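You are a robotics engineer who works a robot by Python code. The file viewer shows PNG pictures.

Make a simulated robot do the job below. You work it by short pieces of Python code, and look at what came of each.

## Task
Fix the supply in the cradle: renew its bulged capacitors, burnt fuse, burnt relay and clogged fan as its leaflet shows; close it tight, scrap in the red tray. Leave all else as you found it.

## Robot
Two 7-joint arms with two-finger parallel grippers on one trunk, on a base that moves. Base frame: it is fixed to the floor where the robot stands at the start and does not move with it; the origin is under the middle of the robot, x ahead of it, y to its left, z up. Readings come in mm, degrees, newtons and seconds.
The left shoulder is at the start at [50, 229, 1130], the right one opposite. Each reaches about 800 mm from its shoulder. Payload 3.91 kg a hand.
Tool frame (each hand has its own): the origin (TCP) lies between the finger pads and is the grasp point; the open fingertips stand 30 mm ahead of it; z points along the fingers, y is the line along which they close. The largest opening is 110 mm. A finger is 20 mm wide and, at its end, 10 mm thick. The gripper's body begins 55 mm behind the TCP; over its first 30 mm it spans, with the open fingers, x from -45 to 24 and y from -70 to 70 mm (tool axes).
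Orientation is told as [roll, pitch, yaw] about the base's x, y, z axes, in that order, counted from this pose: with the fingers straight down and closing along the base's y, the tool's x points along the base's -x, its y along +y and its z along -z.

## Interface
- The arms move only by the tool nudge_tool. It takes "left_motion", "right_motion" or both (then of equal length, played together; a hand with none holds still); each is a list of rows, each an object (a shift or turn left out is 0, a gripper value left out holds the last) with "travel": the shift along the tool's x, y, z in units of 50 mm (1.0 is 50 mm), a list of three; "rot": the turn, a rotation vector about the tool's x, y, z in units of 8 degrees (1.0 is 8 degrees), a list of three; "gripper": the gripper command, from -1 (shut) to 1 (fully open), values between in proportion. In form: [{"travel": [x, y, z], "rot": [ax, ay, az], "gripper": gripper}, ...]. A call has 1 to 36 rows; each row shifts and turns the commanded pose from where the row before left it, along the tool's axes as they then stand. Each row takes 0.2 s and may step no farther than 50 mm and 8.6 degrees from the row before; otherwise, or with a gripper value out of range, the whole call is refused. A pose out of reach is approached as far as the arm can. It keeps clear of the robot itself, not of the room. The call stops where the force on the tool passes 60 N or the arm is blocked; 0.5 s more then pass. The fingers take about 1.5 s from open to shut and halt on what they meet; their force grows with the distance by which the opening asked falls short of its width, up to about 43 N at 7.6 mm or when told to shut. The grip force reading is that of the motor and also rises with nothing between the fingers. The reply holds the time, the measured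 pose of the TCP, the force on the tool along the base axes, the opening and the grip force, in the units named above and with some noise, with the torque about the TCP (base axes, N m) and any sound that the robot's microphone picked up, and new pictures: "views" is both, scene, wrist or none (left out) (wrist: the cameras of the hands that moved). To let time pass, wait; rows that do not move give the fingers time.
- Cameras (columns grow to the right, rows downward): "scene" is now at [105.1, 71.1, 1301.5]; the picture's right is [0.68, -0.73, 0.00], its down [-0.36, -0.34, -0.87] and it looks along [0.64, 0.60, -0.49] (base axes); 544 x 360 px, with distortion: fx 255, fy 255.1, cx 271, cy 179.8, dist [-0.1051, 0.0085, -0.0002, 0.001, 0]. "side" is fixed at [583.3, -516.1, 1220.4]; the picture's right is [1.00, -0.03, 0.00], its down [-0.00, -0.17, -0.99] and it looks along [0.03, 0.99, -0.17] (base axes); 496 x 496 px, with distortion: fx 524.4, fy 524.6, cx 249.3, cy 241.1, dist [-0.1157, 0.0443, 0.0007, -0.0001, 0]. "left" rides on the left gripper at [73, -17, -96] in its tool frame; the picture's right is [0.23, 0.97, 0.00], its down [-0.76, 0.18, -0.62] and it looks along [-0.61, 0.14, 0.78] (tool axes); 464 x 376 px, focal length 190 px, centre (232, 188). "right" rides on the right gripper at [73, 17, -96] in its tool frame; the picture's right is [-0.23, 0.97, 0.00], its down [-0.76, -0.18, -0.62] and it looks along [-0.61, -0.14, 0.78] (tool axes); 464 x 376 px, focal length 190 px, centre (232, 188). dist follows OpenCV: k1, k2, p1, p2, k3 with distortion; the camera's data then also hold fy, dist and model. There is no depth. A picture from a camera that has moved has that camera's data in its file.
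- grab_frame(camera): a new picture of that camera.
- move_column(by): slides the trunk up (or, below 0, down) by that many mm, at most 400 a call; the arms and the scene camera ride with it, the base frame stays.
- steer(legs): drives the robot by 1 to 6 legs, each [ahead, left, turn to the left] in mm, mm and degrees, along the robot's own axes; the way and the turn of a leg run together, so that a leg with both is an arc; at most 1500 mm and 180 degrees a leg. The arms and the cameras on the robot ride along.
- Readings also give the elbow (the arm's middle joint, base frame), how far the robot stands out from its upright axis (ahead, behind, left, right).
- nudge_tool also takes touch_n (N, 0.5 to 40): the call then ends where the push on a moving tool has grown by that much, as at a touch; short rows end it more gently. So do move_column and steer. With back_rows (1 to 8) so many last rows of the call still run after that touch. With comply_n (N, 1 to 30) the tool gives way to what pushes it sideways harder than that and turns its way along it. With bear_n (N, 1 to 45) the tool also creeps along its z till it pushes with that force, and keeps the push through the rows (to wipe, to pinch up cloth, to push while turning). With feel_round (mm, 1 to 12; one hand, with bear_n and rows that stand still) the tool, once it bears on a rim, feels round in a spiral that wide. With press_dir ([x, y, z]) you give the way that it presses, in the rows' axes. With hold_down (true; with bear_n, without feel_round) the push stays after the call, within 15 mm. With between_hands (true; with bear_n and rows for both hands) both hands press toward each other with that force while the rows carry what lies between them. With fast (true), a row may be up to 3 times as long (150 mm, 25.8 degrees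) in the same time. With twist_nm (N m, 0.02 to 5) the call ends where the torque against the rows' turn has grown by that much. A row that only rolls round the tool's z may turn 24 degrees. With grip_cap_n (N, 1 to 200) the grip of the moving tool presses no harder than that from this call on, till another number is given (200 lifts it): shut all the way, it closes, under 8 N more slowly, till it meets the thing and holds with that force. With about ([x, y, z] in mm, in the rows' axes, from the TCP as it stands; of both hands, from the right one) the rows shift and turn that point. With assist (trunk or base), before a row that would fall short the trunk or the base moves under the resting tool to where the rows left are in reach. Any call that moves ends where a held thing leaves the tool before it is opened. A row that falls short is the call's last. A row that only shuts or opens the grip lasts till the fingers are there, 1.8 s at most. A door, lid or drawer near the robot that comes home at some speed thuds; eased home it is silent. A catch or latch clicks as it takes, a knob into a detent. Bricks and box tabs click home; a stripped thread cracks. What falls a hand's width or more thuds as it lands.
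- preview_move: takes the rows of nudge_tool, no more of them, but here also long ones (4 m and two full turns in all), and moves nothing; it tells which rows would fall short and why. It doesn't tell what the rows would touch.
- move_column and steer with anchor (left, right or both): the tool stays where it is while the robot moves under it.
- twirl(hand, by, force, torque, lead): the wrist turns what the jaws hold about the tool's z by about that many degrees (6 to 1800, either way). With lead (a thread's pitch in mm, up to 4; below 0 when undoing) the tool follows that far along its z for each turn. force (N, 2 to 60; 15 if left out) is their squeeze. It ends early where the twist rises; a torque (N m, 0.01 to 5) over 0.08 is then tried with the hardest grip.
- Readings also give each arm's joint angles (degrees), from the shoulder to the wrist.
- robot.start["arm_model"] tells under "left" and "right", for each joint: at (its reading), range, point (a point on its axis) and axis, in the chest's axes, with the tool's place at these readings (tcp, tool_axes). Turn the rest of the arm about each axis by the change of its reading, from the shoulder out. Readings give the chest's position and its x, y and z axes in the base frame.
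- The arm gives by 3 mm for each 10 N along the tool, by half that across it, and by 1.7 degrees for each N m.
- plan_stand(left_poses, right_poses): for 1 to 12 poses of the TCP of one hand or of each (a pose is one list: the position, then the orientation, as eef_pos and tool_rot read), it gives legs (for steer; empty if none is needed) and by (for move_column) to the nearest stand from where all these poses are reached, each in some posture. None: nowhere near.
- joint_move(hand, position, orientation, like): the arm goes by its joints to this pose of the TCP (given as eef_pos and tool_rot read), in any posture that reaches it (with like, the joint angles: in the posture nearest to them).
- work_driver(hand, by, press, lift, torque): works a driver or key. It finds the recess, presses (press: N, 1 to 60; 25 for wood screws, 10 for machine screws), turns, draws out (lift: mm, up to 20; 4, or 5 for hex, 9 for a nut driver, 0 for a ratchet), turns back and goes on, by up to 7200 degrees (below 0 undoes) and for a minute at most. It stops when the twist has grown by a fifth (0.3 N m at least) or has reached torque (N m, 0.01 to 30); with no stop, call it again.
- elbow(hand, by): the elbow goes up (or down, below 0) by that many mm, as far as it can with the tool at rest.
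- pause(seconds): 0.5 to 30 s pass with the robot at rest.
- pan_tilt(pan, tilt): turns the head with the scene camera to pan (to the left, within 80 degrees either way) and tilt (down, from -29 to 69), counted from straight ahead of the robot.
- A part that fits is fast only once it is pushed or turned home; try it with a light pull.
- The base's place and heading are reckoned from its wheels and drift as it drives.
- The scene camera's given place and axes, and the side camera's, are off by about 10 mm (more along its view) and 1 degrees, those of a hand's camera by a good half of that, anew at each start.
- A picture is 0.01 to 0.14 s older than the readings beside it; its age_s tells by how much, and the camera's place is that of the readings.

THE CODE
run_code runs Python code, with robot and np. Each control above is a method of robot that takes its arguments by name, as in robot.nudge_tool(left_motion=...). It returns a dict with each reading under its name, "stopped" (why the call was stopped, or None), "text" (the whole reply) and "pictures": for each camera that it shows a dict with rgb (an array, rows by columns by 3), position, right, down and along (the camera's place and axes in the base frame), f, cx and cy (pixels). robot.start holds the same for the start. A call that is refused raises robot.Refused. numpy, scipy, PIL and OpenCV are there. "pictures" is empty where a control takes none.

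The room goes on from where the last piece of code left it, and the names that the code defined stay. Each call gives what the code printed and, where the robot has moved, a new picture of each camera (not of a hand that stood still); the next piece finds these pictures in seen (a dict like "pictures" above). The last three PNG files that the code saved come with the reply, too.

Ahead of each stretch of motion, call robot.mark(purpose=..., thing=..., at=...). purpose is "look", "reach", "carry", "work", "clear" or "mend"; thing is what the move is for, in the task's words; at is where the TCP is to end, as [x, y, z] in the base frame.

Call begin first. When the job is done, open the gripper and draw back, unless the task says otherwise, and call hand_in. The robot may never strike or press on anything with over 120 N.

Request:
begin()

```text
The code runs in /workdir/runs/start0.
time: 0.0
left_eef_pos: [344.3, 446.4, 1164.6]
left_tool_rot: [0.0, 0.0, 0.1]
left_force: [-0.3, 0.2, 0.0]
left_torque: [-0.02, -0.01, 0.02]
left_opening: 110.3
left_finger_force: 0.0
left_joint angles: [4.7, 118.0, 13.5, 98.6, 121.1, -102.2, 14.3]
left_elbow: [57.3, 501.9, 1278.6]
right_eef_pos: [416.7, 16.4, 1185.6]
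right_tool_rot: [0.1, -0.1, 0.0]
right_force: [-0.3, -0.8, 0.2]
right_torque: [0.03, 0.01, 0.02]
right_opening: 110.1
right_finger_force: 0.0
right_joint angles: [110.0, 5.8, -69.9, 76.3, -74.3, 115.2, -102.4]
right_elbow: [339.3, -240.3, 1240.2]
trunk travel left (down, up): [-350.0, 153.0]
robot x, y, heading: [0.2, 1.1, -0.1]
stands out: [461.0, 295.0, 568.0, 309.0]
chest position: [-0.1, 0.8, 1128.6]
chest axes: [[1.0, 0.0, 0.0], [0.0, 1.0, 0.0], [0.0, 0.0, 1.0]]
head pan, tilt: [43.2, 29.4]
at 0 s; pictures: scene, right, left, side
```

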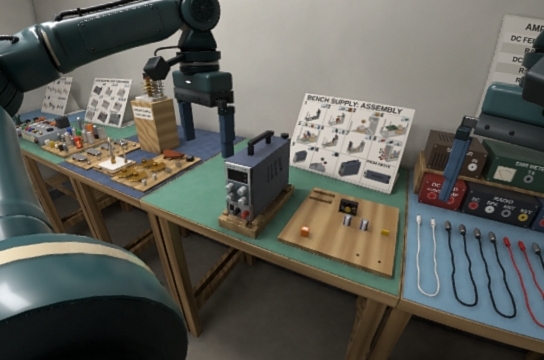

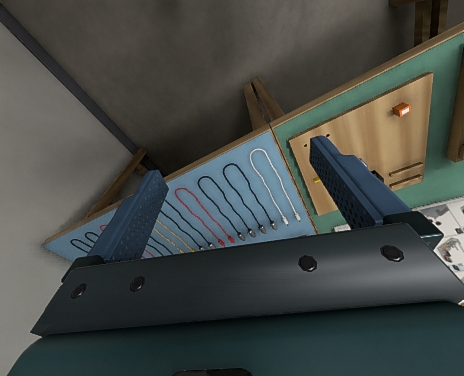

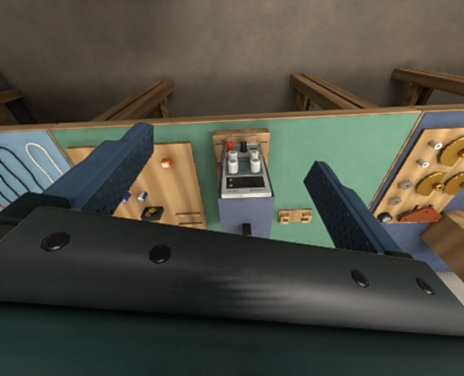

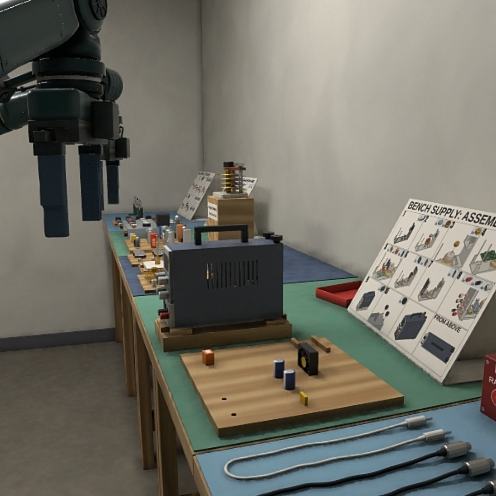

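```python
import numpy as np, cv2
from PIL import Image
print(robot.start.keys())
print(robot.start['arm_model'])
for k,v in robot.start['pictures'].items():
    print(k,{a:(b if a!='rgb' else b.shape) for a,b in v.items()})
def save(p,name,box=None,s=3):
    im=p['rgb'] if isinstance(p,dict) else p
    if box is not None:
        x0,y0,x1,y1=box
        im=im[y0:y1,x0:x1]
    im=cv2.resize(np.ascontiguousarray(im),None,fx=s,fy=s,interpolation=cv2.INTER_CUBIC)
    Image.fromarray(im).save(name)
P=robot.start['pictures']
save(P['scene'],'a.png',(200,80,430,290),5)
save(P['side'],'b.png',(130,180,496,460),4)
save(P['left'],'c.png',(50,100,400,260),4)
```

```text
dict_keys(['stopped', 'text', 'time', 'left_eef_pos', 'left_tool_rot', 'left_force', 'left_torque', 'left_opening', 'left_finger_force', 'left_joint angles', 'left_elbow', 'right_eef_pos', 'right_tool_rot', 'right_force', 'right_torque', 'right_opening', 'right_finger_force', 'right_joint angles', 'right_elbow', 'trunk travel left (down, up)', 'robot x, y, heading', 'stands out', 'chest position', 'chest axes', 'head pan, tilt', 'pictures', 'arm_model'])
{'left': {'at': [4.72, 118.04, 13.46, 98.58, 121.13, -102.17, 14.3], 'range': [[-66.0, 170.0], [-23.0, 147.0], [-147.0, 147.0], [2.0, 144.0], [-164.0, 164.0], [-115.0, 115.0], [-172.0, 172.0]], 'point': [[50.0, 164.6, 0.0], [50.0, 229.0, 0.0], [46.4, 311.1, 43.6], [57.1, 500.4, 151.0], [150.1, 494.5, 181.4], [343.4, 445.6, 224.6], [343.4, 445.6, 169.6]], 'axis': [[0.0, -1.0, 0.0], [0.9966, 0.0, 0.0823], [0.0387, -0.8826, -0.4686], [0.3026, 0.4572, -0.8363], [-0.9474, 0.2399, -0.2117], [-0.2454, -0.9694, -0.0007], [-0.001, -0.0004, 1.0]], 'slides': [False, False, False, False, False, False, False], 'tcp': [343.6, 445.6, 34.6], 'tool_axes': [[-1.0, -0.0018, -0.001],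 [-0.0018, 1.0, 0.0004], [0.001, 0.0004, -1.0]]}, 'right': {'at': [109.97, 5.81, -69.94, 76.26, -74.26, 115.16, -102.44], 'range': [[-66.0, 170.0], [-23.0, 147.0], [-147.0, 147.0], [2.0, 144.0], [-164.0, 164.0], [-115.0, 115.0], [-172.0, 172.0]], 'point': [[50.0, -164.6, 0.0], [50.0, -229.0, 0.0], [137.0, -238.4, 31.6], [339.3, -241.7, 112.4], [376.3, -163.3, 158.2], [416.1, 17.0, 245.0], [416.1, 17.0, 190.0]], 'axis': [[0.0, -1.0, 0.0], [0.3416, 0.0, -0.9399], [0.935, -0.1013, 0.3398], [-0.3535, -0.3412, 0.871], [0.1951, 0.8837, 0.4254], [-0.9765, 0.2157, -0.0003], [0.0003, 0.0001, -1.0]], 'slides': [False, False, False, False, False, False, False], 'tcp': [416.2, 17.0, 55.0], 'tool_axes': [[-1.0, 0.0003, -0.0003], [0.0003, 1.0, 0.0001], [0.0003, 0.0001, -1.0]]}}
scene {'position': array([ 105.1,   71.1, 1301.5]), 'right': array([ 0.6842, -0.7293,  0.    ]), 'down': array([-0.3581, -0.336 , -0.8711]), 'along': array([ 0.6353,  0.596 , -0.4911]), 'f': 255.0, 'cx': 271.0, 'cy': 179.8, 'fy': 255.1, 'dist': array([-0.1051,  0.0085, -0.0002,  0.001 ,  0.    ]), 'model': 'radial', 'age_s': 0.064, 'rgb': (360, 544, 3)}
right {'position': array([ 343.3,   33.3, 1280.9]), 'right': array([ 0.2278,  0.9737, -0.0016]), 'down': array([ 0.7619, -0.1773,  0.623 ]), 'along': array([ 0.6064, -0.1431, -0.7822]), 'f': 189.7, 'cx': 232.0, 'cy': 188.0, 'age_s': 0.069, 'rgb': (376, 464, 3)}
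left {'position': array([ 269.6,  428. , 1260.1]), 'right': array([-2.305e-01,  9.730e-01, -2.000e-04]), 'down': array([0.7604, 0.1803, 0.6239]), 'along': array([ 0.6072,  0.1437, -0.7815]), 'f': 189.7, 'cx': 232.0, 'cy': 188.0, 'age_s': 0.072, 'rgb': (376, 464, 3)}
side {'position': array([ 583.3, -516.1, 1220.4]), 'right': array([ 0.9997, -0.0261,  0.    ]), 'down': array([-0.0043, -0.166 , -0.9861]), 'along': array([ 0.0258,  0.9858, -0.1661]), 'f': 524.4, 'cx': 249.3, 'cy': 241.1, 'fy': 524.6, 'dist': array([-1.157e-01,  4.430e-02,  7.000e-04, -1.000e-04,  0.000e+00]), 'model': 'radial', 'age_s': 0.073, 'rgb': (496, 496, 3)}
at 0 s; pictures: a.png, b.png, c.png
```

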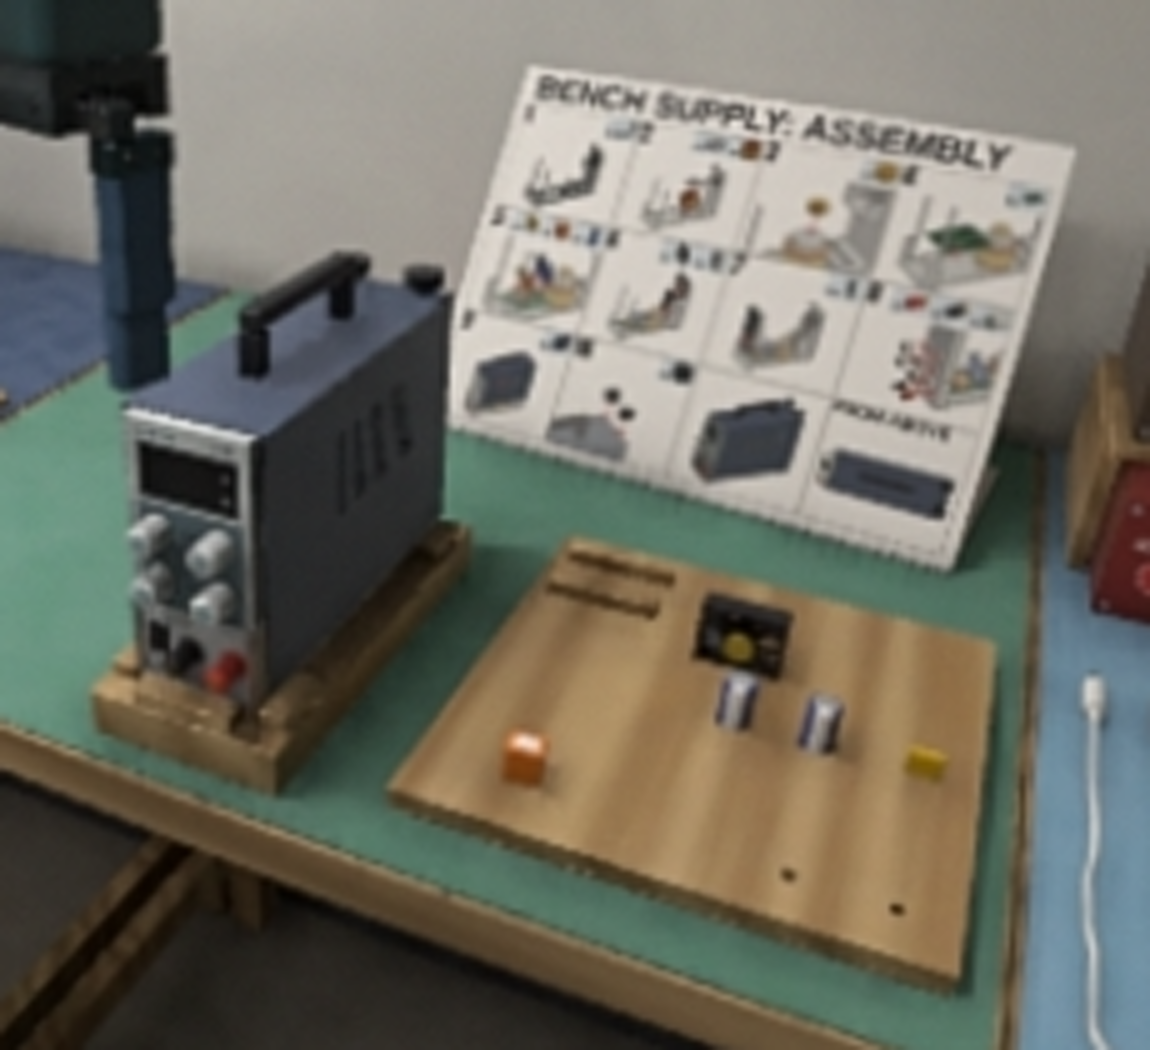

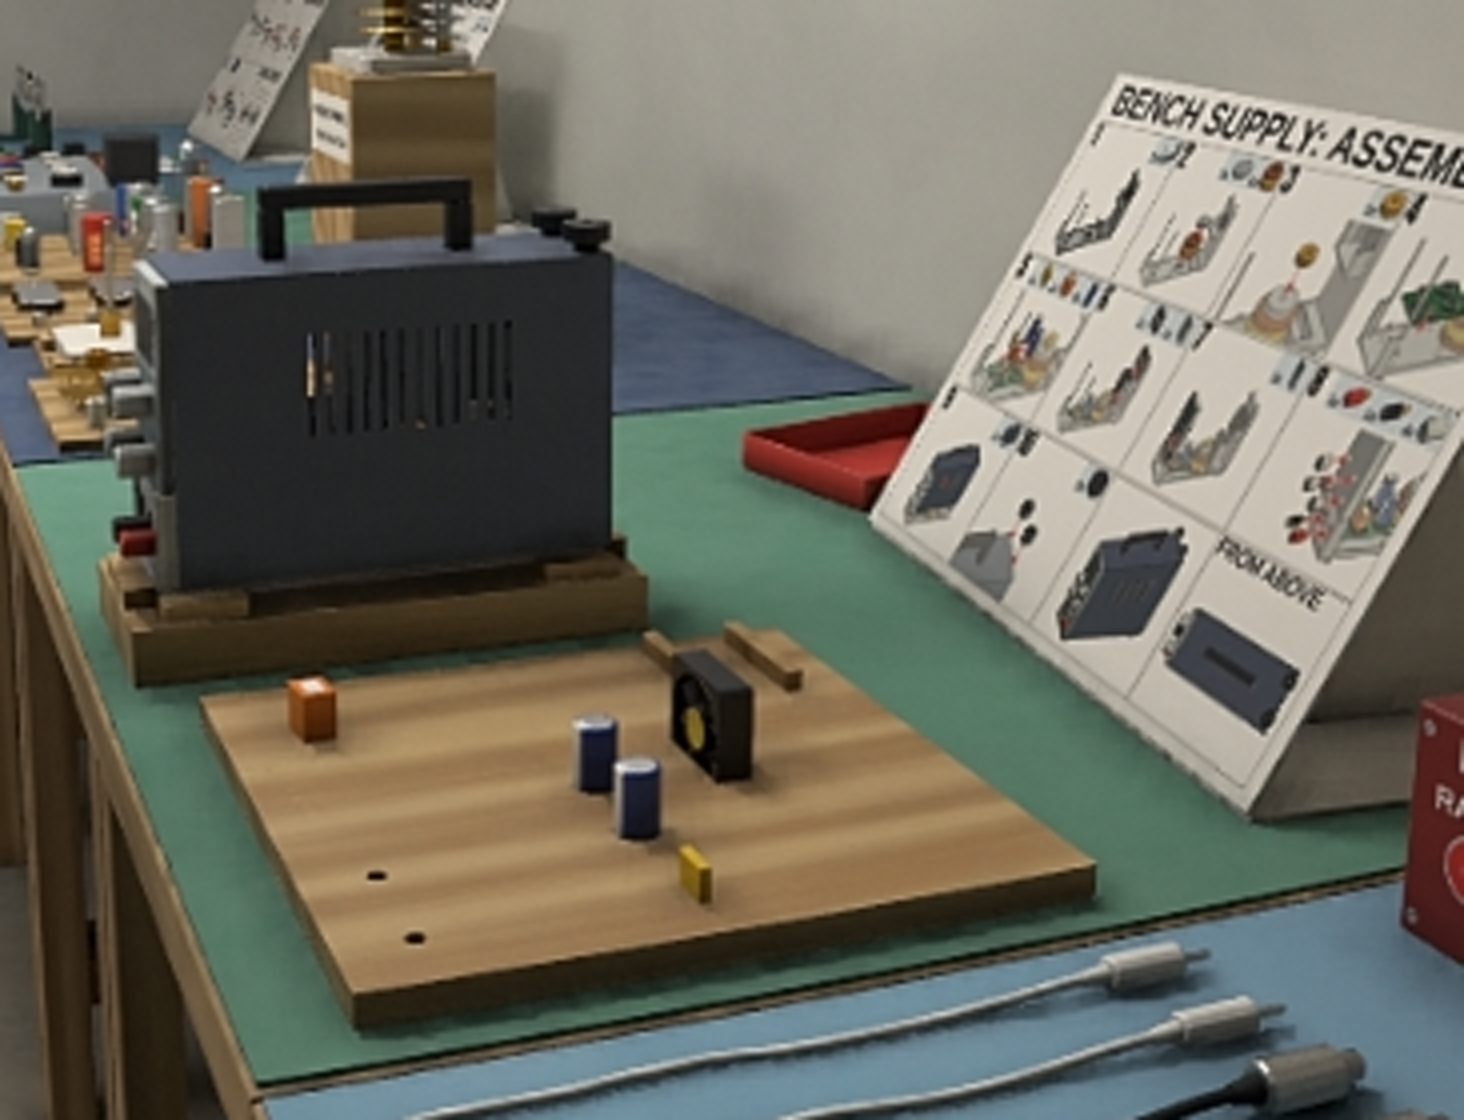

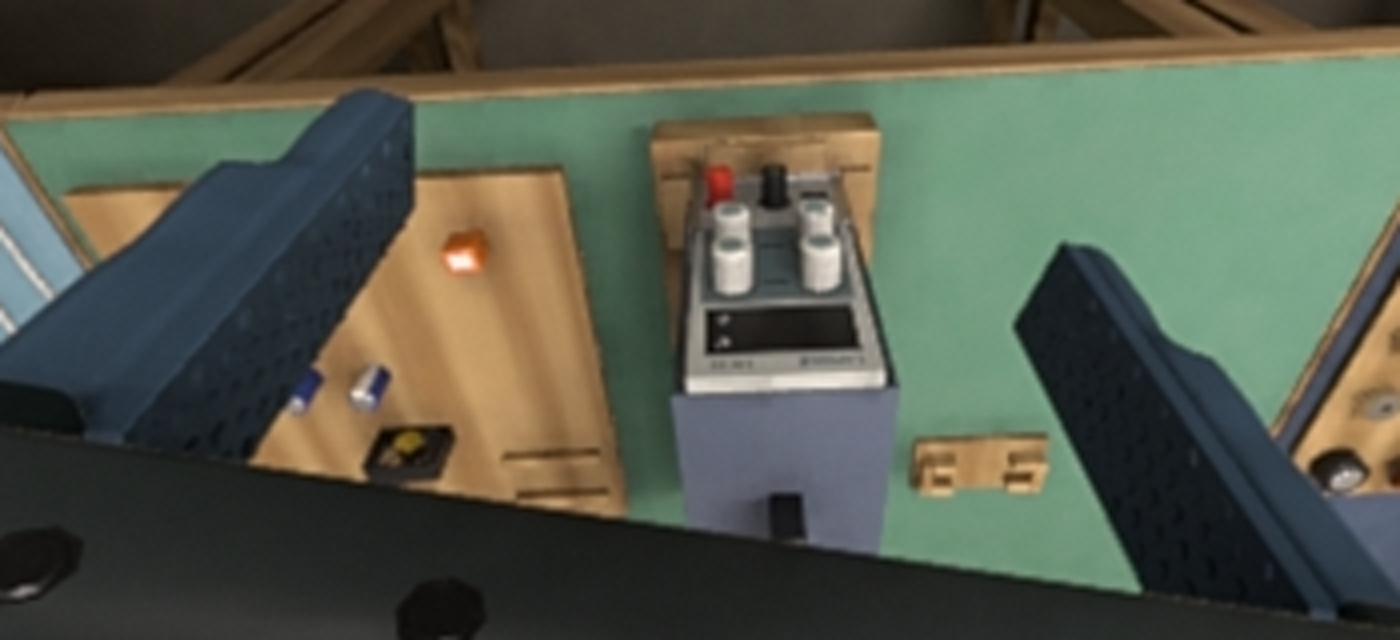

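```python
def getpic(cam):
    r=robot.grab_frame(camera=cam)
    return r['pictures'][cam] if 'pictures' in r else r
def stack(cam,n=8):
    ps=[getpic(cam) for _ in range(n)]
    p=dict(ps[-1]); p['rgbf']=np.mean([q['rgb'].astype(np.float32) for q in ps],0)
    p['rgb']=np.clip(p['rgbf']+.5,0,255).astype(np.uint8)
    for k in ('position','right','down','along'):
        p[k]=np.mean([q[k] for q in ps],0)
    return p
def KD(p):
    K=np.array([[p['f'],0,p['cx']],[0,p.get('fy',p['f']),p['cy']],[0,0,1.]])
    return K,np.array(p.get('dist',np.zeros(5)),float)
def ray(p,uv):
    K,D=KD(p)
    n=cv2.undistortPointsIter(np.array([[uv]],float),K,D,None,None,(3,100,1e-9))[0,0]
    d=p['right']*n[0]+p['down']*n[1]+p['along']
    return np.array(p['position'],float),d/np.linalg.norm(d)
def proj(p,X):
    X=np.atleast_2d(np.array(X,float))-p['position']
    c=np.stack([X@p['right'],X@p['down'],X@p['along']],1)
    K,D=KD(p)
    return cv2.projectPoints(c,np.zeros(3),np.zeros(3),K,D)[0][:,0]
def onz(p,uv,z):
    o,d=ray(p,uv); return o+d*(z-o[2])/d[2]
def tri(*obs):
    A=np.zeros((3,3));b=np.zeros(3);R=[]
    for p,uv in obs:
        o,d=ray(p,uv);M=np.eye(3)-np.outer(d,d);A+=M;b+=M@o;R.append((o,M))
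    X=np.linalg.solve(A,b)
    return X.round(1),[round(float(np.linalg.norm(M@(X-o))),1) for o,M in R]
np.set_printoptions(precision=2,suppress=True,linewidth=160)
S0=stack('scene',16);D0=stack('side',16);L0=stack('left',8);R0=stack('right',8)
def sc(x,y): return (200+(x+.5)/5-.5,80+(y+.5)/5-.5)
def sd(x,y): return (130+(x+.5)/4-.5,180+(y+.5)/4-.5)
def lf(x,y): return (50+(x+.5)/4-.5,100+(y+.5)/4-.5)
print('relay top',tri((S0,sc(527,742)),(D0,sd(312,684)),(L0,lf(463,259))))
print('cap1 top',tri((S0,sc(741,680)),(D0,sd(595,720)),(L0,lf(365,398))))
print('cap2 top',tri((S0,sc(824,703)),(D0,sd(638,766))))
print('fuse top',tri((S0,sc(927,753)),(D0,sd(695,857))))
print('screw R',tri((S0,sc(424,273)),(D0,sd(587,225))))
print('screw L',tri((S0,sc(350,259)),(D0,sd(553,214))))
print('hole1',tri((S0,sc(789,874)),(D0,sd(377,876))))
print('hole2',tri((S0,sc(897,909)),(D0,sd(415,938))))
print('cover top front right',tri((S0,sc(258,436)),(D0,sd(172,283)),(L0,lf(672,397))))
print('cover top rear right',tri((S0,sc(452,293)),(D0,sd(612,254))))
print('leaflet TL',tri((S0,sc(530,66)),(D0,sd(1118,73))))
print('leaflet BR',tri((S0,sc(950,570)),(D0,sd(1250,820))))
print('board near right',tri((S0,sc(962,975)),(D0,sd(354,992))))
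print('board near left',tri((S0,sc(388,790)),(D0,sd(200,698)),(L0,lf(563,172))))
print('board far right',tri((S0,sc(997,643)),(D0,sd(1096,863))))
save(D0,'a.png',(340,190,496,390),7)
save(S0,'b.png',(285,88,420,198),9)
```

```text
relay top (array([527.9, 339.4, 886.1]), [8.7, 6.1, 7.2])
cap1 top (array([644.7, 282.2, 891.1]), [10.9, 6.5, 8.6])
cap2 top (array([664.4, 253.3, 880.9]), [3.1, 3.1])
fuse top (array([680. , 198.9, 867.8]), [3.7, 3.7])
screw R (array([ 665.4,  541.2, 1049.8]), [3.1, 3.1])
screw L (array([ 651.3,  589.2, 1049.5]), [1.8, 1.8])
hole1 (array([562.9, 217.1, 854.5]), [2.0, 2.0])
hole2 (array([577.2, 168.4, 854.2]), [2.5, 2.5])
cover top front right (array([ 461.1,  456.6, 1041.2]), [7.8, 3.6, 6.3])
cover top rear right (array([ 677.3,  528.8, 1037. ]), [3.0, 3.0])
leaflet TL (array([ 994.9,  708.4, 1110.4]), [6.7, 6.7])
leaflet BR (array([921. , 271.6, 840.2]), [5.7, 5.7])
board near right (array([557. , 129.2, 855.6]), [2.0, 2.0])
board near left (array([474.4, 385.8, 861. ]), [7.5, 5.9, 6.3])
board far right (array([835.4, 211.7, 852.7]), [5.9, 5.9])
at 0 s; pictures: a.png, b.png
```

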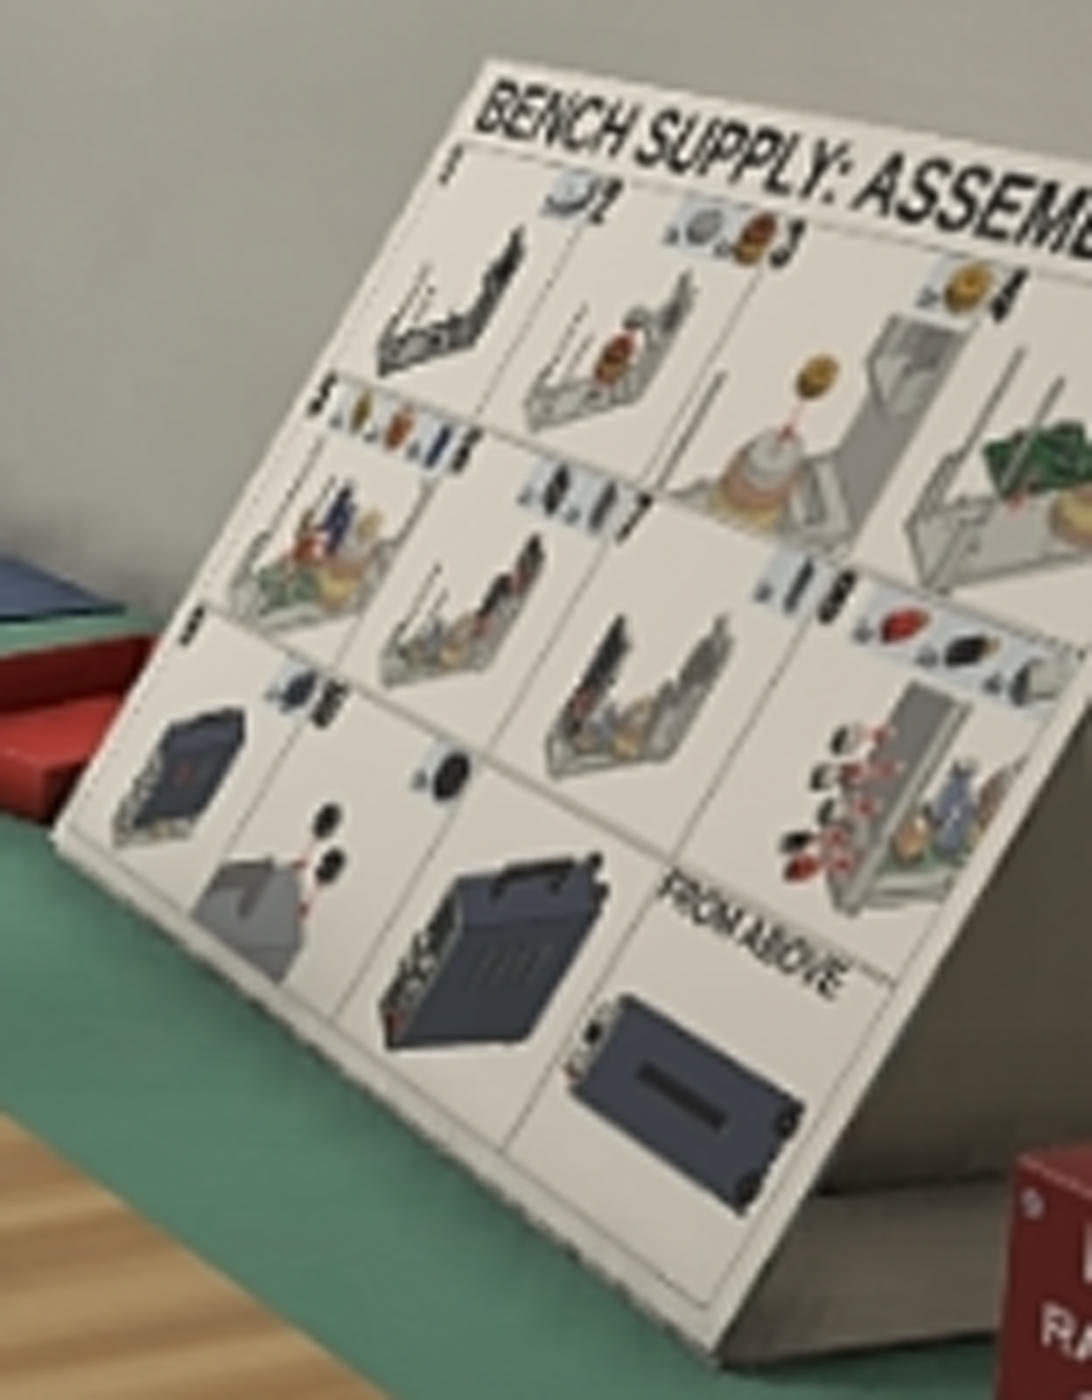

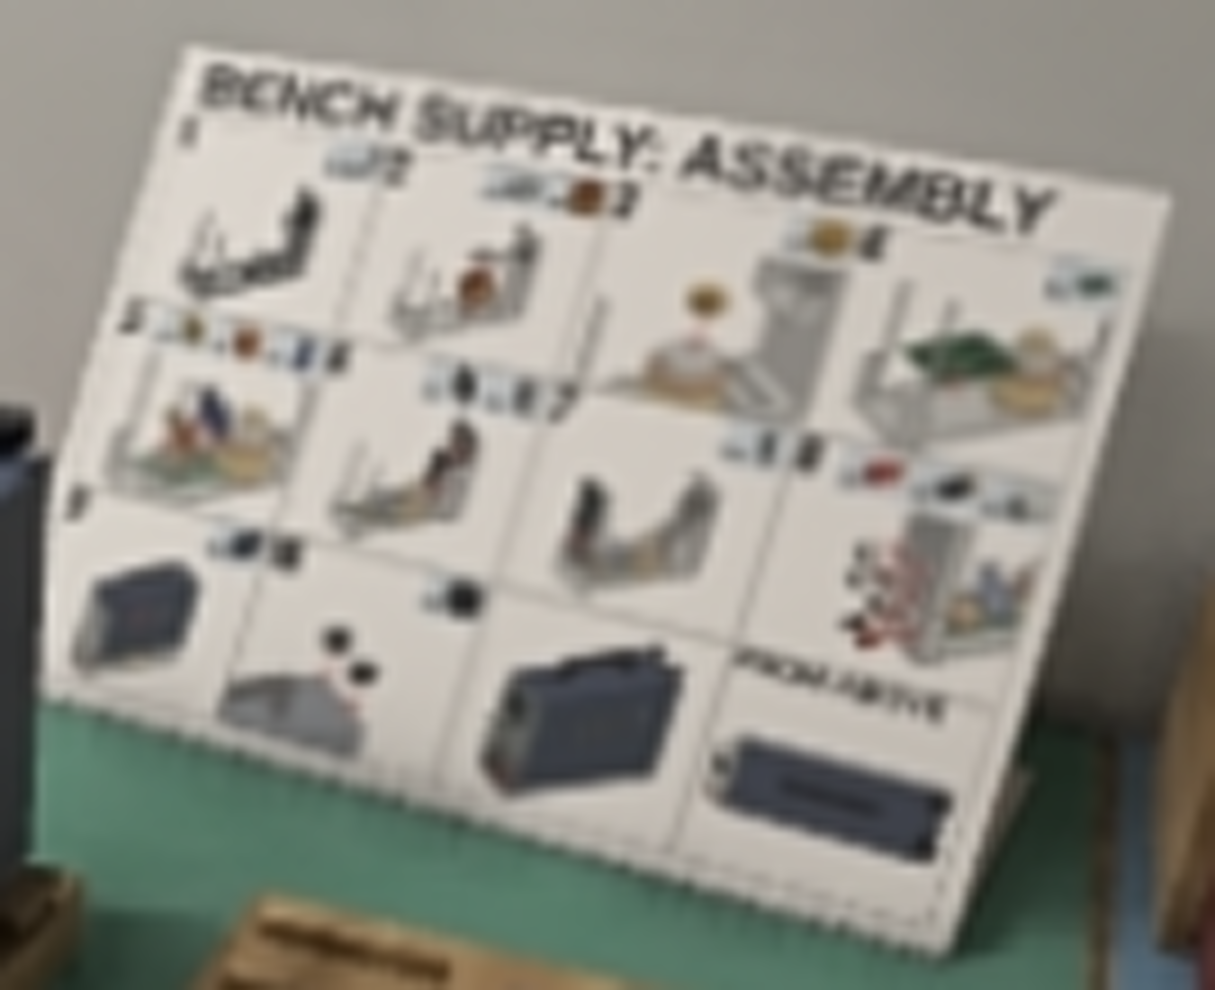

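```python
for nm,p,uv in [('edge side a',D0,sd(255,1090)),('edge side b',D0,sd(15,468)),('edge scene a',S0,sc(0,725)),('edge scene b',S0,sc(850,1045)),
   ('edge left a',L0,lf(10,105)),('edge left b',L0,lf(1390,42)),
   ('tray near-left bottom',D0,sd(745,470)),('tray near-right bottom',D0,sd(868,512)),('leaflet BL',D0,sd(870,520)),
   ('cradle fr bottom',D0,sd(135,688)),('cradle rr bottom',D0,sd(648,628)),('cradle fl',D0,sd(102,620)),
   ('stand a',L0,lf(915,440)),('stand b',L0,lf(1047,435)),('stand c',L0,lf(1042,490)),('green far left',D0,sd(915,392))]:
    print(nm,onz(p,uv,840))
from scipy.spatial.transform import Rotation as Rot
from scipy.optimize import least_squares
AM=robot.start['arm_model']
R00=np.diag([-1.,1,-1])
def rpy2R(r): return Rot.from_euler('xyz',r,degrees=True).as_matrix()@R00
def R2rpy(R): return Rot.from_matrix(R@R00).as_euler('xyz',degrees=True)
def fk(h,q,full=False):
    m=AM[h];R=np.eye(3);t=np.zeros(3);pts=[]
    for i in range(7):
        a=np.array(m['axis'][i]);a=a/np.linalg.norm(a);p=np.array(m['point'][i])
        pts.append(R@p+t)
        Ri=Rot.from_rotvec(a*np.radians(q[i]-m['at'][i])).as_matrix()
        t=R@(p-Ri@p)+t;R=R@Ri
    X=R@np.array(m['tcp'])+t;RR=R@np.array(m['tool_axes']).T
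    return (X,RR,pts) if full else (X,RR)
for h in('left','right'):
    X,RR,pts=fk(h,AM[h]['at'],True);print(h,X,R2rpy(RR),np.linalg.norm(pts[3]-pts[1]),np.linalg.norm(pts[5]-pts[3]))
save(S0,'a.png',None,2.5);save(L0,'b.png',(260,190,340,240),10);save(R0,'c.png',None,2.5)
```

```text
edge side a [526.87  98.04 840.  ]
edge side b [306.72 850.33 840.  ]
edge scene a [374.84 601.95 840.  ]
edge scene b [500.54 152.81 840.  ]
edge left a [515.42  70.84 840.  ]
edge left b [307.81 799.05 840.  ]
tray near-left bottom [797.01 834.48 840.  ]
tray near-right bottom [859.45 734.98 840.  ]
leaflet BL [857.15 718.04 840.  ]
cradle fr bottom [441.25 451.38 840.  ]
cradle rr bottom [699.76 530.77 840.  ]
cradle fl [410.6  549.06 840.  ]
stand a [646.6  665.79 840.  ]
stand b [617.89 763.22 840.  ]
stand c [676.97 790.04 840.  ]
green far left [ 962.86 1051.33  840.  ]
left [343.6 445.6  34.6] [ 0.02 -0.06  0.1 ] 310.65957252272136 300.64545564501714
right [416.2  17.   55. ] [ 0.01 -0.02 -0.02] 310.62765491823166 300.6770526661454
at 0 s; pictures: a.png, b.png, c.png
```

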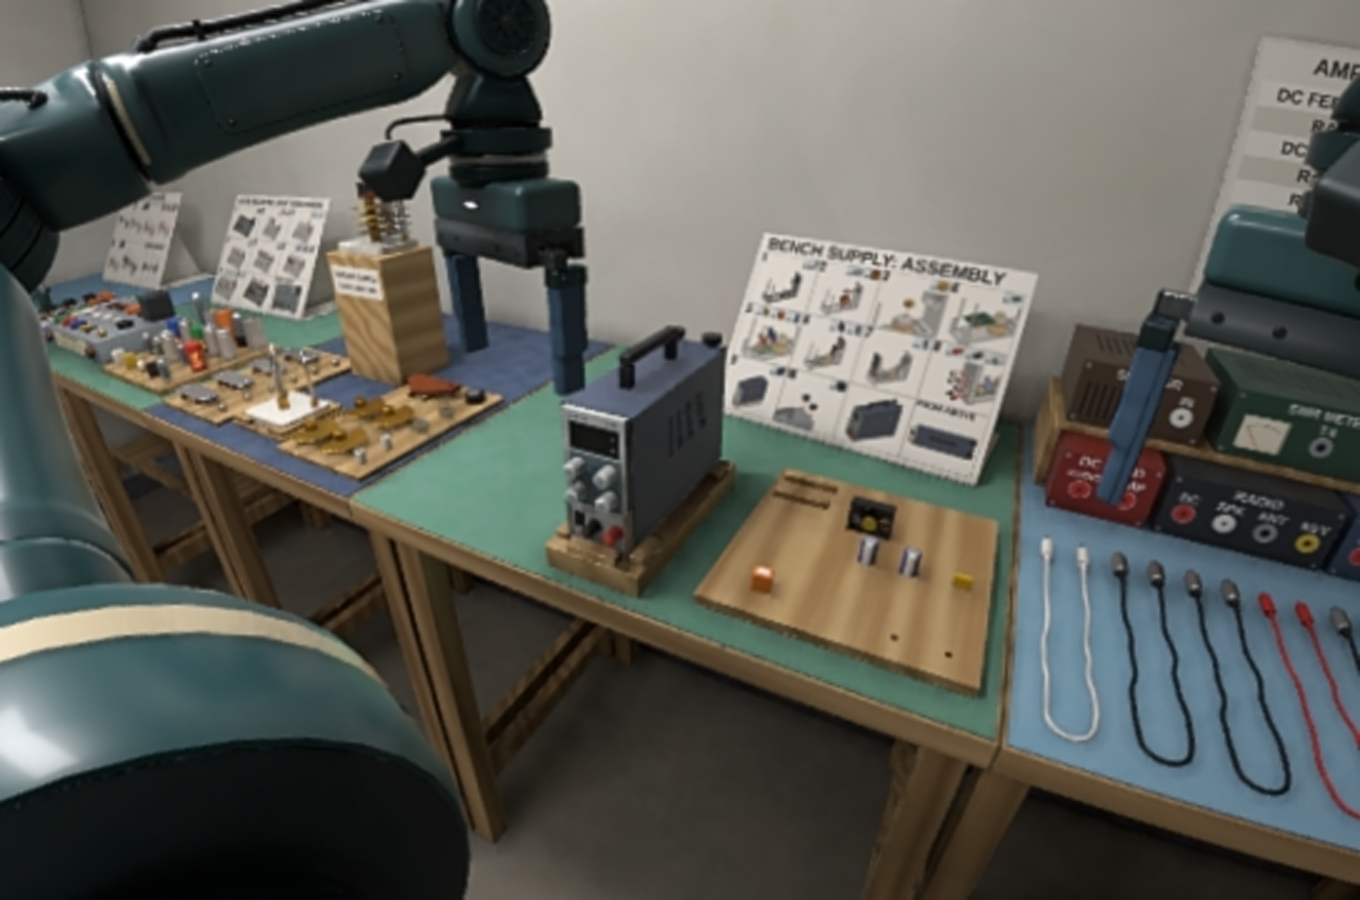

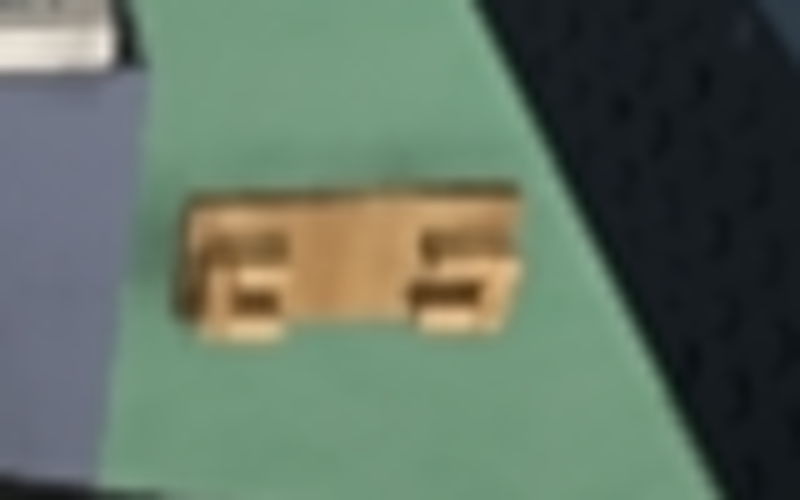

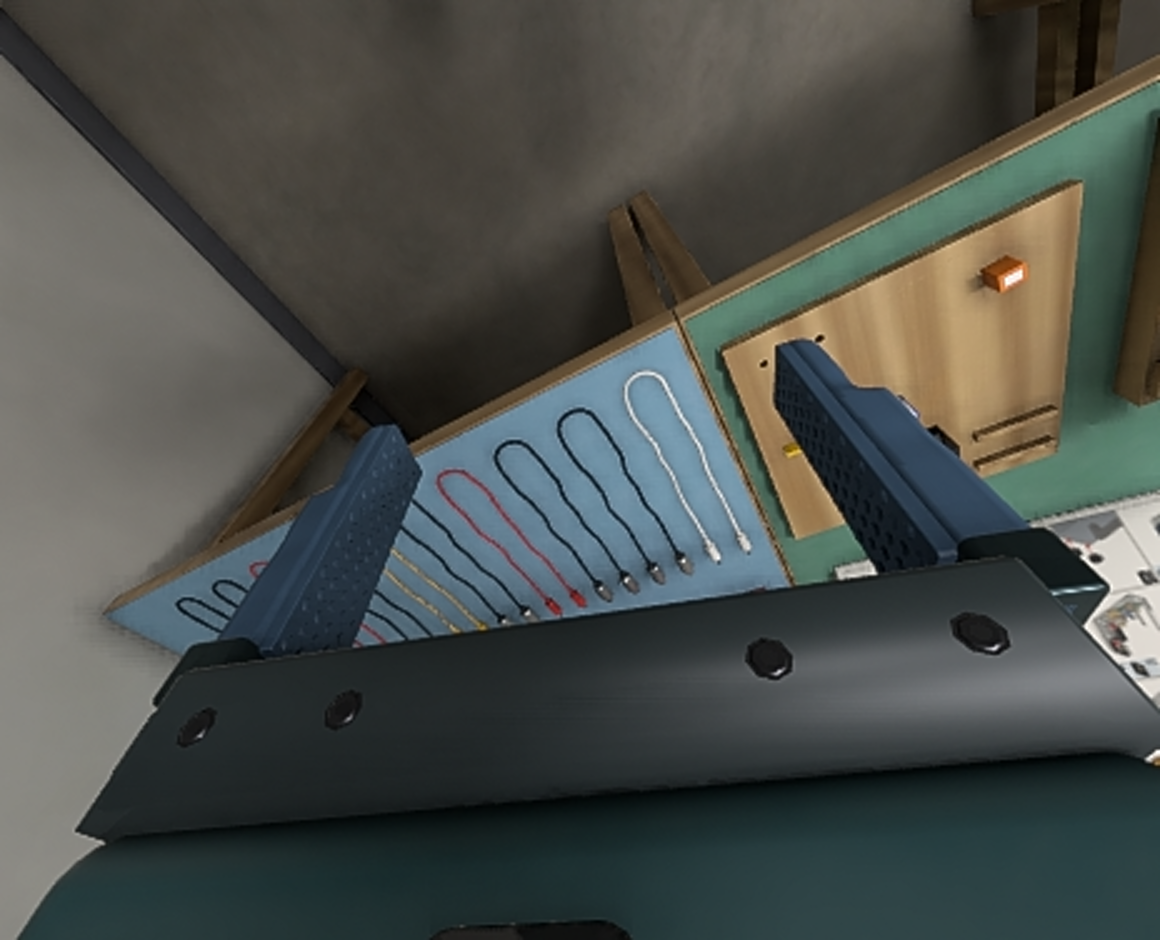

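```python
robot.mark(purpose='look',thing='room in front of the bench',at=[344,446,1165])
r=robot.pan_tilt(pan=0,tilt=50)
print(r['text'])
S1=r['pictures']['scene'];save(S1,'a.png',None,2)
print({k:v for k,v in S1.items() if k!='rgb'})
```

```text
time: 1.5
left_eef_pos: [344.3, 446.4, 1164.6]
left_tool_rot: [0.0, 0.0, 0.1]
left_force: [0.3, -0.5, 0.5]
left_torque: [-0.01, 0.05, -0.03]
left_opening: 110.3
left_finger_force: 0.0
left_joint angles: [4.7, 118.0, 13.5, 98.6, 121.1, -102.2, 14.3]
left_elbow: [57.3, 501.9, 1278.6]
right_eef_pos: [416.7, 16.4, 1185.6]
right_tool_rot: [0.1, -0.1, 0.0]
right_force: [-0.5, 0.8, -0.2]
right_torque: [0.02, 0.01, -0.03]
right_opening: 110.1
right_finger_force: 0.1
right_joint angles: [110.0, 5.8, -69.9, 76.3, -74.3, 115.2, -102.4]
right_elbow: [339.3, -240.3, 1240.2]
trunk travel left (down, up): [-350.0, 153.0]
robot x, y, heading: [0.2, 1.1, -0.1]
stands out: [461.0, 295.0, 568.0, 309.0]
chest position: [-0.1, 0.8, 1128.6]
chest axes: [[1.0, 0.0, 0.0], [0.0, 1.0, 0.0], [0.0, 0.0, 1.0]]
head pan, tilt: [0.0, 50.1]
{'position': array([ 116. ,   -0. , 1266.8]), 'right': array([-0., -1.,  0.]), 'down': array([-0.77,  0.  , -0.64]), 'along': array([ 0.64, -0.  , -0.77]), 'f': 255.0, 'cx': 271.0, 'cy': 179.8, 'fy': 255.1, 'dist': array([-0.11,  0.01, -0.  ,  0.  ,  0.  ]), 'model': 'radial', 'age_s': 0.095}
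at 2 s; pictures: scene, side, a.png
```

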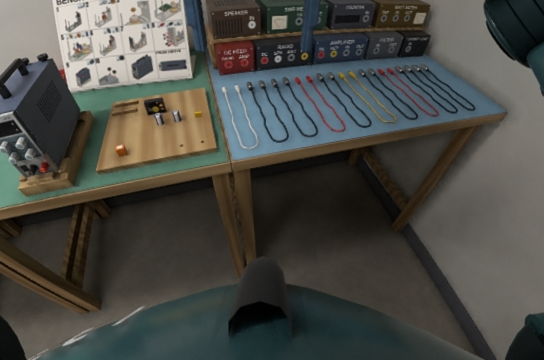

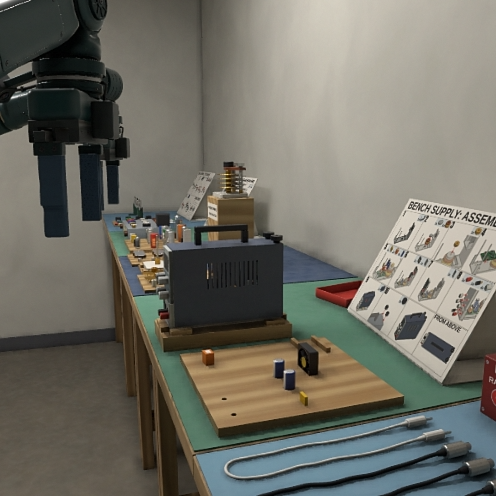

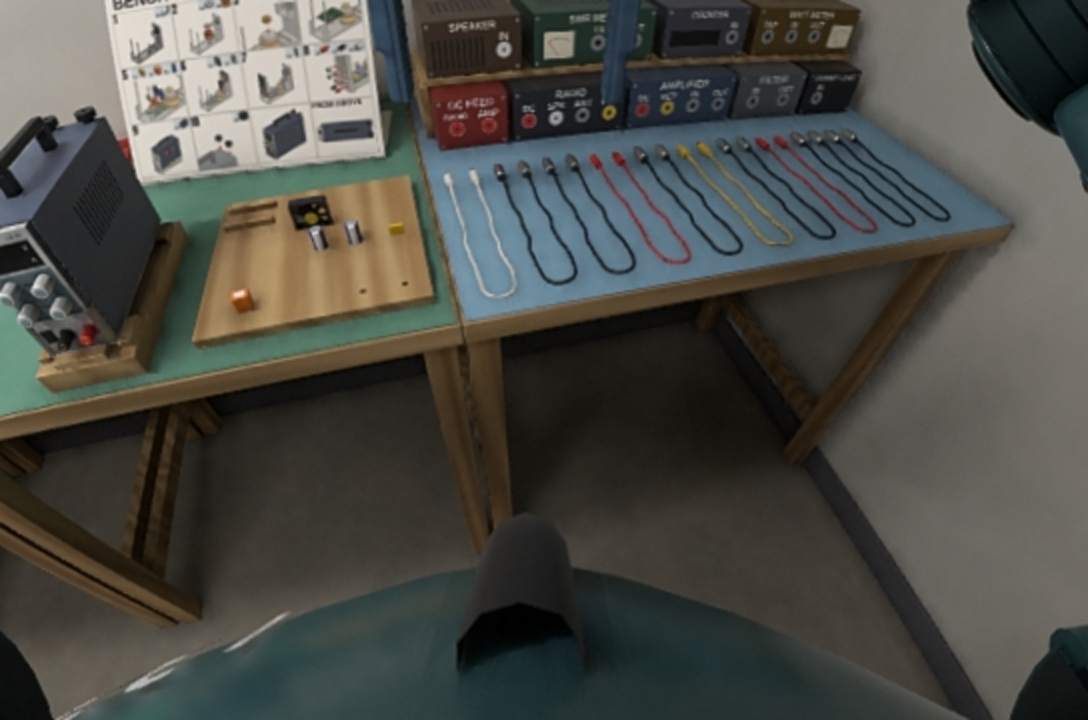

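```python
TH=16.0
def Rz(d): return Rot.from_euler('z',d,degrees=True).as_matrix()
def B(u,v,z): return Rz(TH)@np.array([u,v,z],float)
def toB(X): return Rz(-TH)@np.array(X,float)
def h2(x,y): return ((x+.5)/2-.5,(y+.5)/2-.5)
print('left leg foot',toB(onz(S1,h2(185,622),0)),'right leg',toB(onz(S1,h2(445,355),790)),'edge',toB(onz(S1,h2(460,322),840)),toB(onz(S1,h2(5,412),840)),toB(onz(S1,h2(1010,222),840)))
print('corner green left',toB(onz(S0,(355/2.5,497/2.5),840)))
def ik(h,X,R,q0,chest,head,w=0.02):
    Xc=Rz(-head)@(np.array(X)-chest);Rc=Rz(-head)@R
    lo,hi=np.array(AM[h]['range']).T
    q0=np.clip(q0,lo+1,hi-1)
    def f(q):
        x,r=fk(h,q)
        return np.r_[x-Xc,Rot.from_matrix(r@Rc.T).as_rotvec()*300,w*(q-q0)]
    s=least_squares(f,q0,bounds=(lo,hi),max_nfev=60)
    e=f(s.x);return s.x,np.linalg.norm(e[:3]),np.linalg.norm(e[3:6])/300*57.3
def P6(u,v,z,yaw,pitch=0):
    return list(B(u,v,z))+list(R2rpy(Rz(TH+yaw)@rpy2R([0,pitch,0])))
Lp=[P6(680,361,1090,0),P6(680,361,1250,0),P6(680,600,1060,0),P6(1030,560,900,0,-35),P6(620,361,920,0),P6(760,361,1000,0)]
Rp=[P6(789,336,1070,0),P6(789,386,1070,0),P6(601,2,885,0),P6(708,3,885,0),P6(620,361,920,0),P6(760,361,1000,0)]
print(robot.plan_stand(left_poses=Lp,right_poses=Rp))
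```

```text
left leg foot [575.55 735.71   0.  ] right leg [536.15 -28.68 790.  ] edge [537.2  -53.94 840.  ] [551.46 490.63 840.  ] [ 526.71 -946.18  840.  ]
corner green left [536.8  737.92 840.  ]
{'stopped': None, 'text': 'legs: [[300.0, 375.0, 0.0], [0.0, 0.0, 15.0]]\nby: 100.0', 'legs': [[300.0, 375.0, 0.0], [0.0, 0.0, 15.0]], 'by': 100.0, 'pictures': {}}
at 2 s; pictures: scene, side
```

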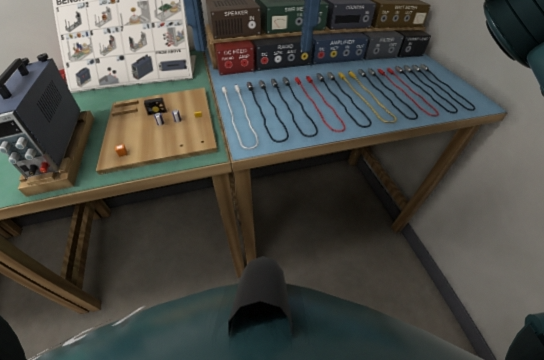

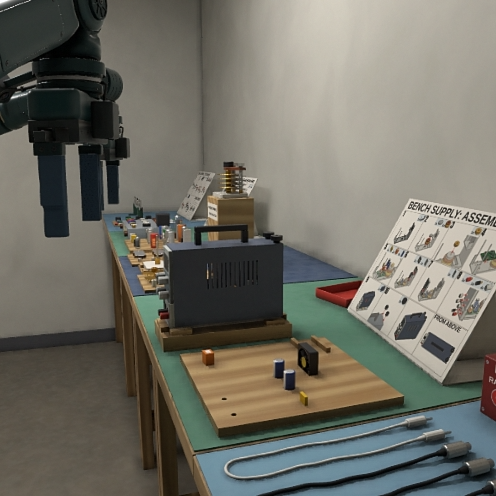

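```python
import time
def TR(yaw,pitch=0): return Rz(TH+yaw)@rpy2R([0,pitch,0])
tests={'left':[('handle',680,361,1090,0,0),('lift',680,361,1260,0,0),('coverdown',680,600,1060,0,0),('tray35',1030,560,910,0,-35),('tray55',1030,560,910,0,-55),('in front',620,361,920,0,0),('in rear',770,361,1000,0,0),('stand',830,510,1010,0,0)],
'right':[('scrR',789,336,1070,0,0),('scrL',789,386,1070,0,0),('hole',601,2,885,0,0),('fuse',708,3,885,0,0),('in front',620,361,920,0,0),('in rear',770,361,1000,0,0),('above',620,361,1130,0,0)]}
t=time.time()
for u0,v0,hz in [(280,360,1180),(320,360,1130),(320,360,1200),(320,360,1280)]:
    print('stand',u0,v0,hz)
    for h in tests:
        s=''
        for nm,u,v,z,yaw,pit in tests[h]:
            q,e,er=ik(h,B(u,v,z),TR(yaw,pit),np.array(AM[h]['at']),B(u0,v0,hz),TH)
            s+=f'{nm}: e{e:.0f}/{er:.0f} q4={q[3]:.0f} q6={q[5]:.0f} q7={q[6]:.0f}| '
        print('  ',h,s)
print(time.time()-t)
```

```text
stand 280 360 1180
   left handle: e67/8 q4=114 q6=-79 q7=79| lift: e83/10 q4=102 q6=-93 q7=73| coverdown: e0/0 q4=116 q6=-62 q7=44| tray35: e130/7 q4=82 q6=-25 q7=59| tray55: e125/5 q4=87 q6=-23 q7=108| in front: e93/9 q4=128 q6=-54 q7=89| in rear: e101/11 q4=107 q6=-64 q7=68| stand: e37/4 q4=88 q6=-71 q7=47| 
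   right scrR: e0/0 q4=75 q6=100 q7=-117| scrL: e0/0 q4=67 q6=99 q7=-116| hole: e0/0 q4=125 q6=73 q7=-138| fuse: e0/0 q4=103 q6=76 q7=-145| in front: e0/0 q4=111 q6=89 q7=-85| in rear: e0/0 q4=79 q6=93 q7=-112| above: e0/0 q4=107 q6=105 q7=-84| 
stand 320 360 1130
   left handle: e62/7 q4=116 q6=-86 q7=84| lift: e85/10 q4=101 q6=-95 q7=75| coverdown: e0/0 q4=122 q6=-68 q7=44| tray35: e78/5 q4=83 q6=-32 q7=58| tray55: e70/4 q4=89 q6=-28 q7=102| in front: e75/8 q4=133 q6=-62 q7=94| in rear: e81/9 q4=109 q6=-72 q7=72| stand: e10/1 q4=90 q6=-81 q7=51| 
   right scrR: e0/0 q4=83 q6=105 q7=-110| scrL: e0/0 q4=75 q6=104 q7=-109| hole: e0/0 q4=135 q6=80 q7=-138| fuse: e0/0 q4=114 q6=82 q7=-142| in front: e0/0 q4=120 q6=93 q7=-76| in rear: e0/0 q4=88 q6=99 q7=-105| above: e0/0 q4=108 q6=107 q7=-78| 
stand 320 360 1200
   left handle: e62/7 q4=120 q6=-77 q7=85| lift: e72/9 q4=108 q6=-91 q7=78| coverdown: e0/0 q4=126 q6=-59 q7=51| tray35: e113/6 q4=87 q6=-25 q7=67| tray55: e111/5 q4=92 q6=-26 q7=116| in front: e100/9 q4=134 q6=-52 q7=95| in rear: e93/10 q4=112 q6=-62 q7=73| stand: e21/2 q4=94 q6=-68 q7=52| 
   right scrR: e0/0 q4=87 q6=99 q7=-109| scrL: e0/0 q4=80 q6=98 q7=-108| hole: e0/0 q4=130 q6=69 q7=-136| fuse: e0/0 q4=110 q6=72 q7=-141| in front: e0/0 q4=117 q6=89 q7=-78| in rear: e0/0 q4=89 q6=92 q7=-105| above: e0/0 q4=115 q6=102 q7=-76| 
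stand 320 360 1280
   left handle: e74/8 q4=124 q6=-65 q7=85| lift: e63/8 q4=114 q6=-86 q7=83| coverdown: e0/0 q4=126 q6=-51 q7=60| tray35: e162/6 q4=90 q6=-19 q7=81| tray55: e164/7 q4=95 q6=-24 q7=129| in front: e140/11 q4=134 q6=-42 q7=96| in rear: e120/11 q4=115 q6=-51 q7=73| stand: e47/5 q4=99 q6=-54 q7=53| 
   right scrR: e0/0 q4=88 q6=91 q7=-109| scrL: e0/0 q4=81 q6=91 q7=-108| hole: e0/0 q4=121 q6=57 q7=-131| fuse: e0/0 q4=102 q6=61 q7=-140| in front: e0/0 q4=111 q6=82 q7=-81| in rear: e0/0 q4=87 q6=85 q7=-106| above: e0/0 q4=119 q6=97 q7=-76| 
3.4479880332946777
at 2 s; pictures: none, as the robot has not moved
```

```python
rng=np.random.default_rng(0)
def ik_c(h,X,R,q0,chest,head):
    # IK that keeps joints away from limits
    Xc=Rz(-head)@(np.array(X)-chest);Rc=Rz(-head)@R
    lo,hi=np.array(AM[h]['range']).T;mid=(lo+hi)/2;hw=(hi-lo)/2
    def f(q):
        x,r=fk(h,q)
        return np.r_[x-Xc,Rot.from_matrix(r@Rc.T).as_rotvec()*300,1.5*((q-mid)/hw)**3]
    s=least_squares(f,np.clip(q0,lo+1,hi-1),bounds=(lo,hi),max_nfev=80)
    e=f(s.x);return s.x,np.linalg.norm(e[:3]),np.linalg.norm(e[3:6])/300*57.3
seeds={'left':[[70,40,60,90,70,-80,90],[70,40,60,90,-110,80,-90]],'right':[[70,40,-60,90,-70,80,-90]]}
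for u0,v0,hz in [(320,360,1200)]:
    for h in tests:
      for sd_ in seeds[h]:
        print(h,sd_)
        for nm,u,v,z,yaw,pit in tests[h]:
            q,e,er=ik_c(h,B(u,v,z),TR(yaw,pit),np.array(sd_,float),B(u0,v0,hz),TH)
            print('   ',nm,round(e),round(er),q.round(0),'elbow',fk(h,q,True)[2][3].round(0))
```

```text
left [70, 40, 60, 90, 70, -80, 90]
    handle 0 0 [111.  17. -97. 108. 109. -84.  89.] elbow [334. 299. 106.]
    lift 0 0 [129.  14. -90.  90. 128. -99.  79.] elbow [287. 287. 192.]
    coverdown 0 0 [106.  63. -97. 126. 100. -91.  62.] elbow [203. 496.  40.]
    tray35 0 0 [ 65.  19. -62.  51.  43. -58.  31.] elbow [ 324.  315. -118.]
    tray55 0 0 [ 46.  18. -40.  65.  11. -47.  35.] elbow [ 277.  315. -194.]
    in front 0 0 [  85.   15. -103.  118.   79.  -79.  104.] elbow [353. 291. -31.]
    in rear 0 0 [ 95.  14. -98.  90.  95. -83.  75.] elbow [355. 284.  26.]
    stand 0 0 [ 95.  33. -98.  88.  95. -85.  54.] elbow [320. 382.  23.]
left [70, 40, 60, 90, -110, 80, -90]
    handle 0 0 [114.  16. -99. 108. -69.  81. -92.] elbow [329. 298. 118.]
    lift 0 0 [ 133.   14.  -95.   90.  -48.   96. -104.] elbow [275. 286. 207.]
    coverdown 0 0 [ 106.   63.  -98.  126.  -80.   91. -118.] elbow [203. 496.  42.]
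    tray35 0 0 [  81.   22. -101.   51. -112.   45. -138.] elbow [341. 326. -51.]
    tray55 0 0 [  76.   28. -101.   65. -153.   37. -102.] elbow [323. 358. -73.]
    in front 0 0 [  88.   14. -106.  118.  -99.   76.  -75.] elbow [355. 287. -14.]
    in rear 0 0 [  98.   13. -102.   90.  -82.   80. -105.] elbow [354. 282.  38.]
    stand 0 0 [  98.   33. -101.   88.  -83.   83. -126.] elbow [319. 380.  32.]
right [70, 40, -60, 90, -70, 80, -90]
    scrR 0 0 [ 107.   16. -101.   87.  -73.   84. -111.] elbow [ 342. -295.   84.]
    scrL 0 0 [ 106.    7. -101.   80.  -73.   85. -110.] elbow [ 349. -249.   82.]
    hole 0 0 [  21.   89.  -50.  130. -110.   69. -136.] elbow [  69. -539.  -12.]
    fuse 0 0 [  66.   73.  -86.  110. -103.   75. -142.] elbow [ 150. -520.  -42.]
    in front 0 0 [  88.   14. -106.  117.  -99.   76.  -75.] elbow [ 355. -285.  -14.]
    in rear 0 0 [  98.   13. -102.   89.  -82.   80. -105.] elbow [ 354. -280.   38.]
    above 0 0 [121.  16. -95. 115. -61.  82. -85.] elbow [ 311. -298.  154.]
at 2 s; pictures: none, as the robot has not moved
```

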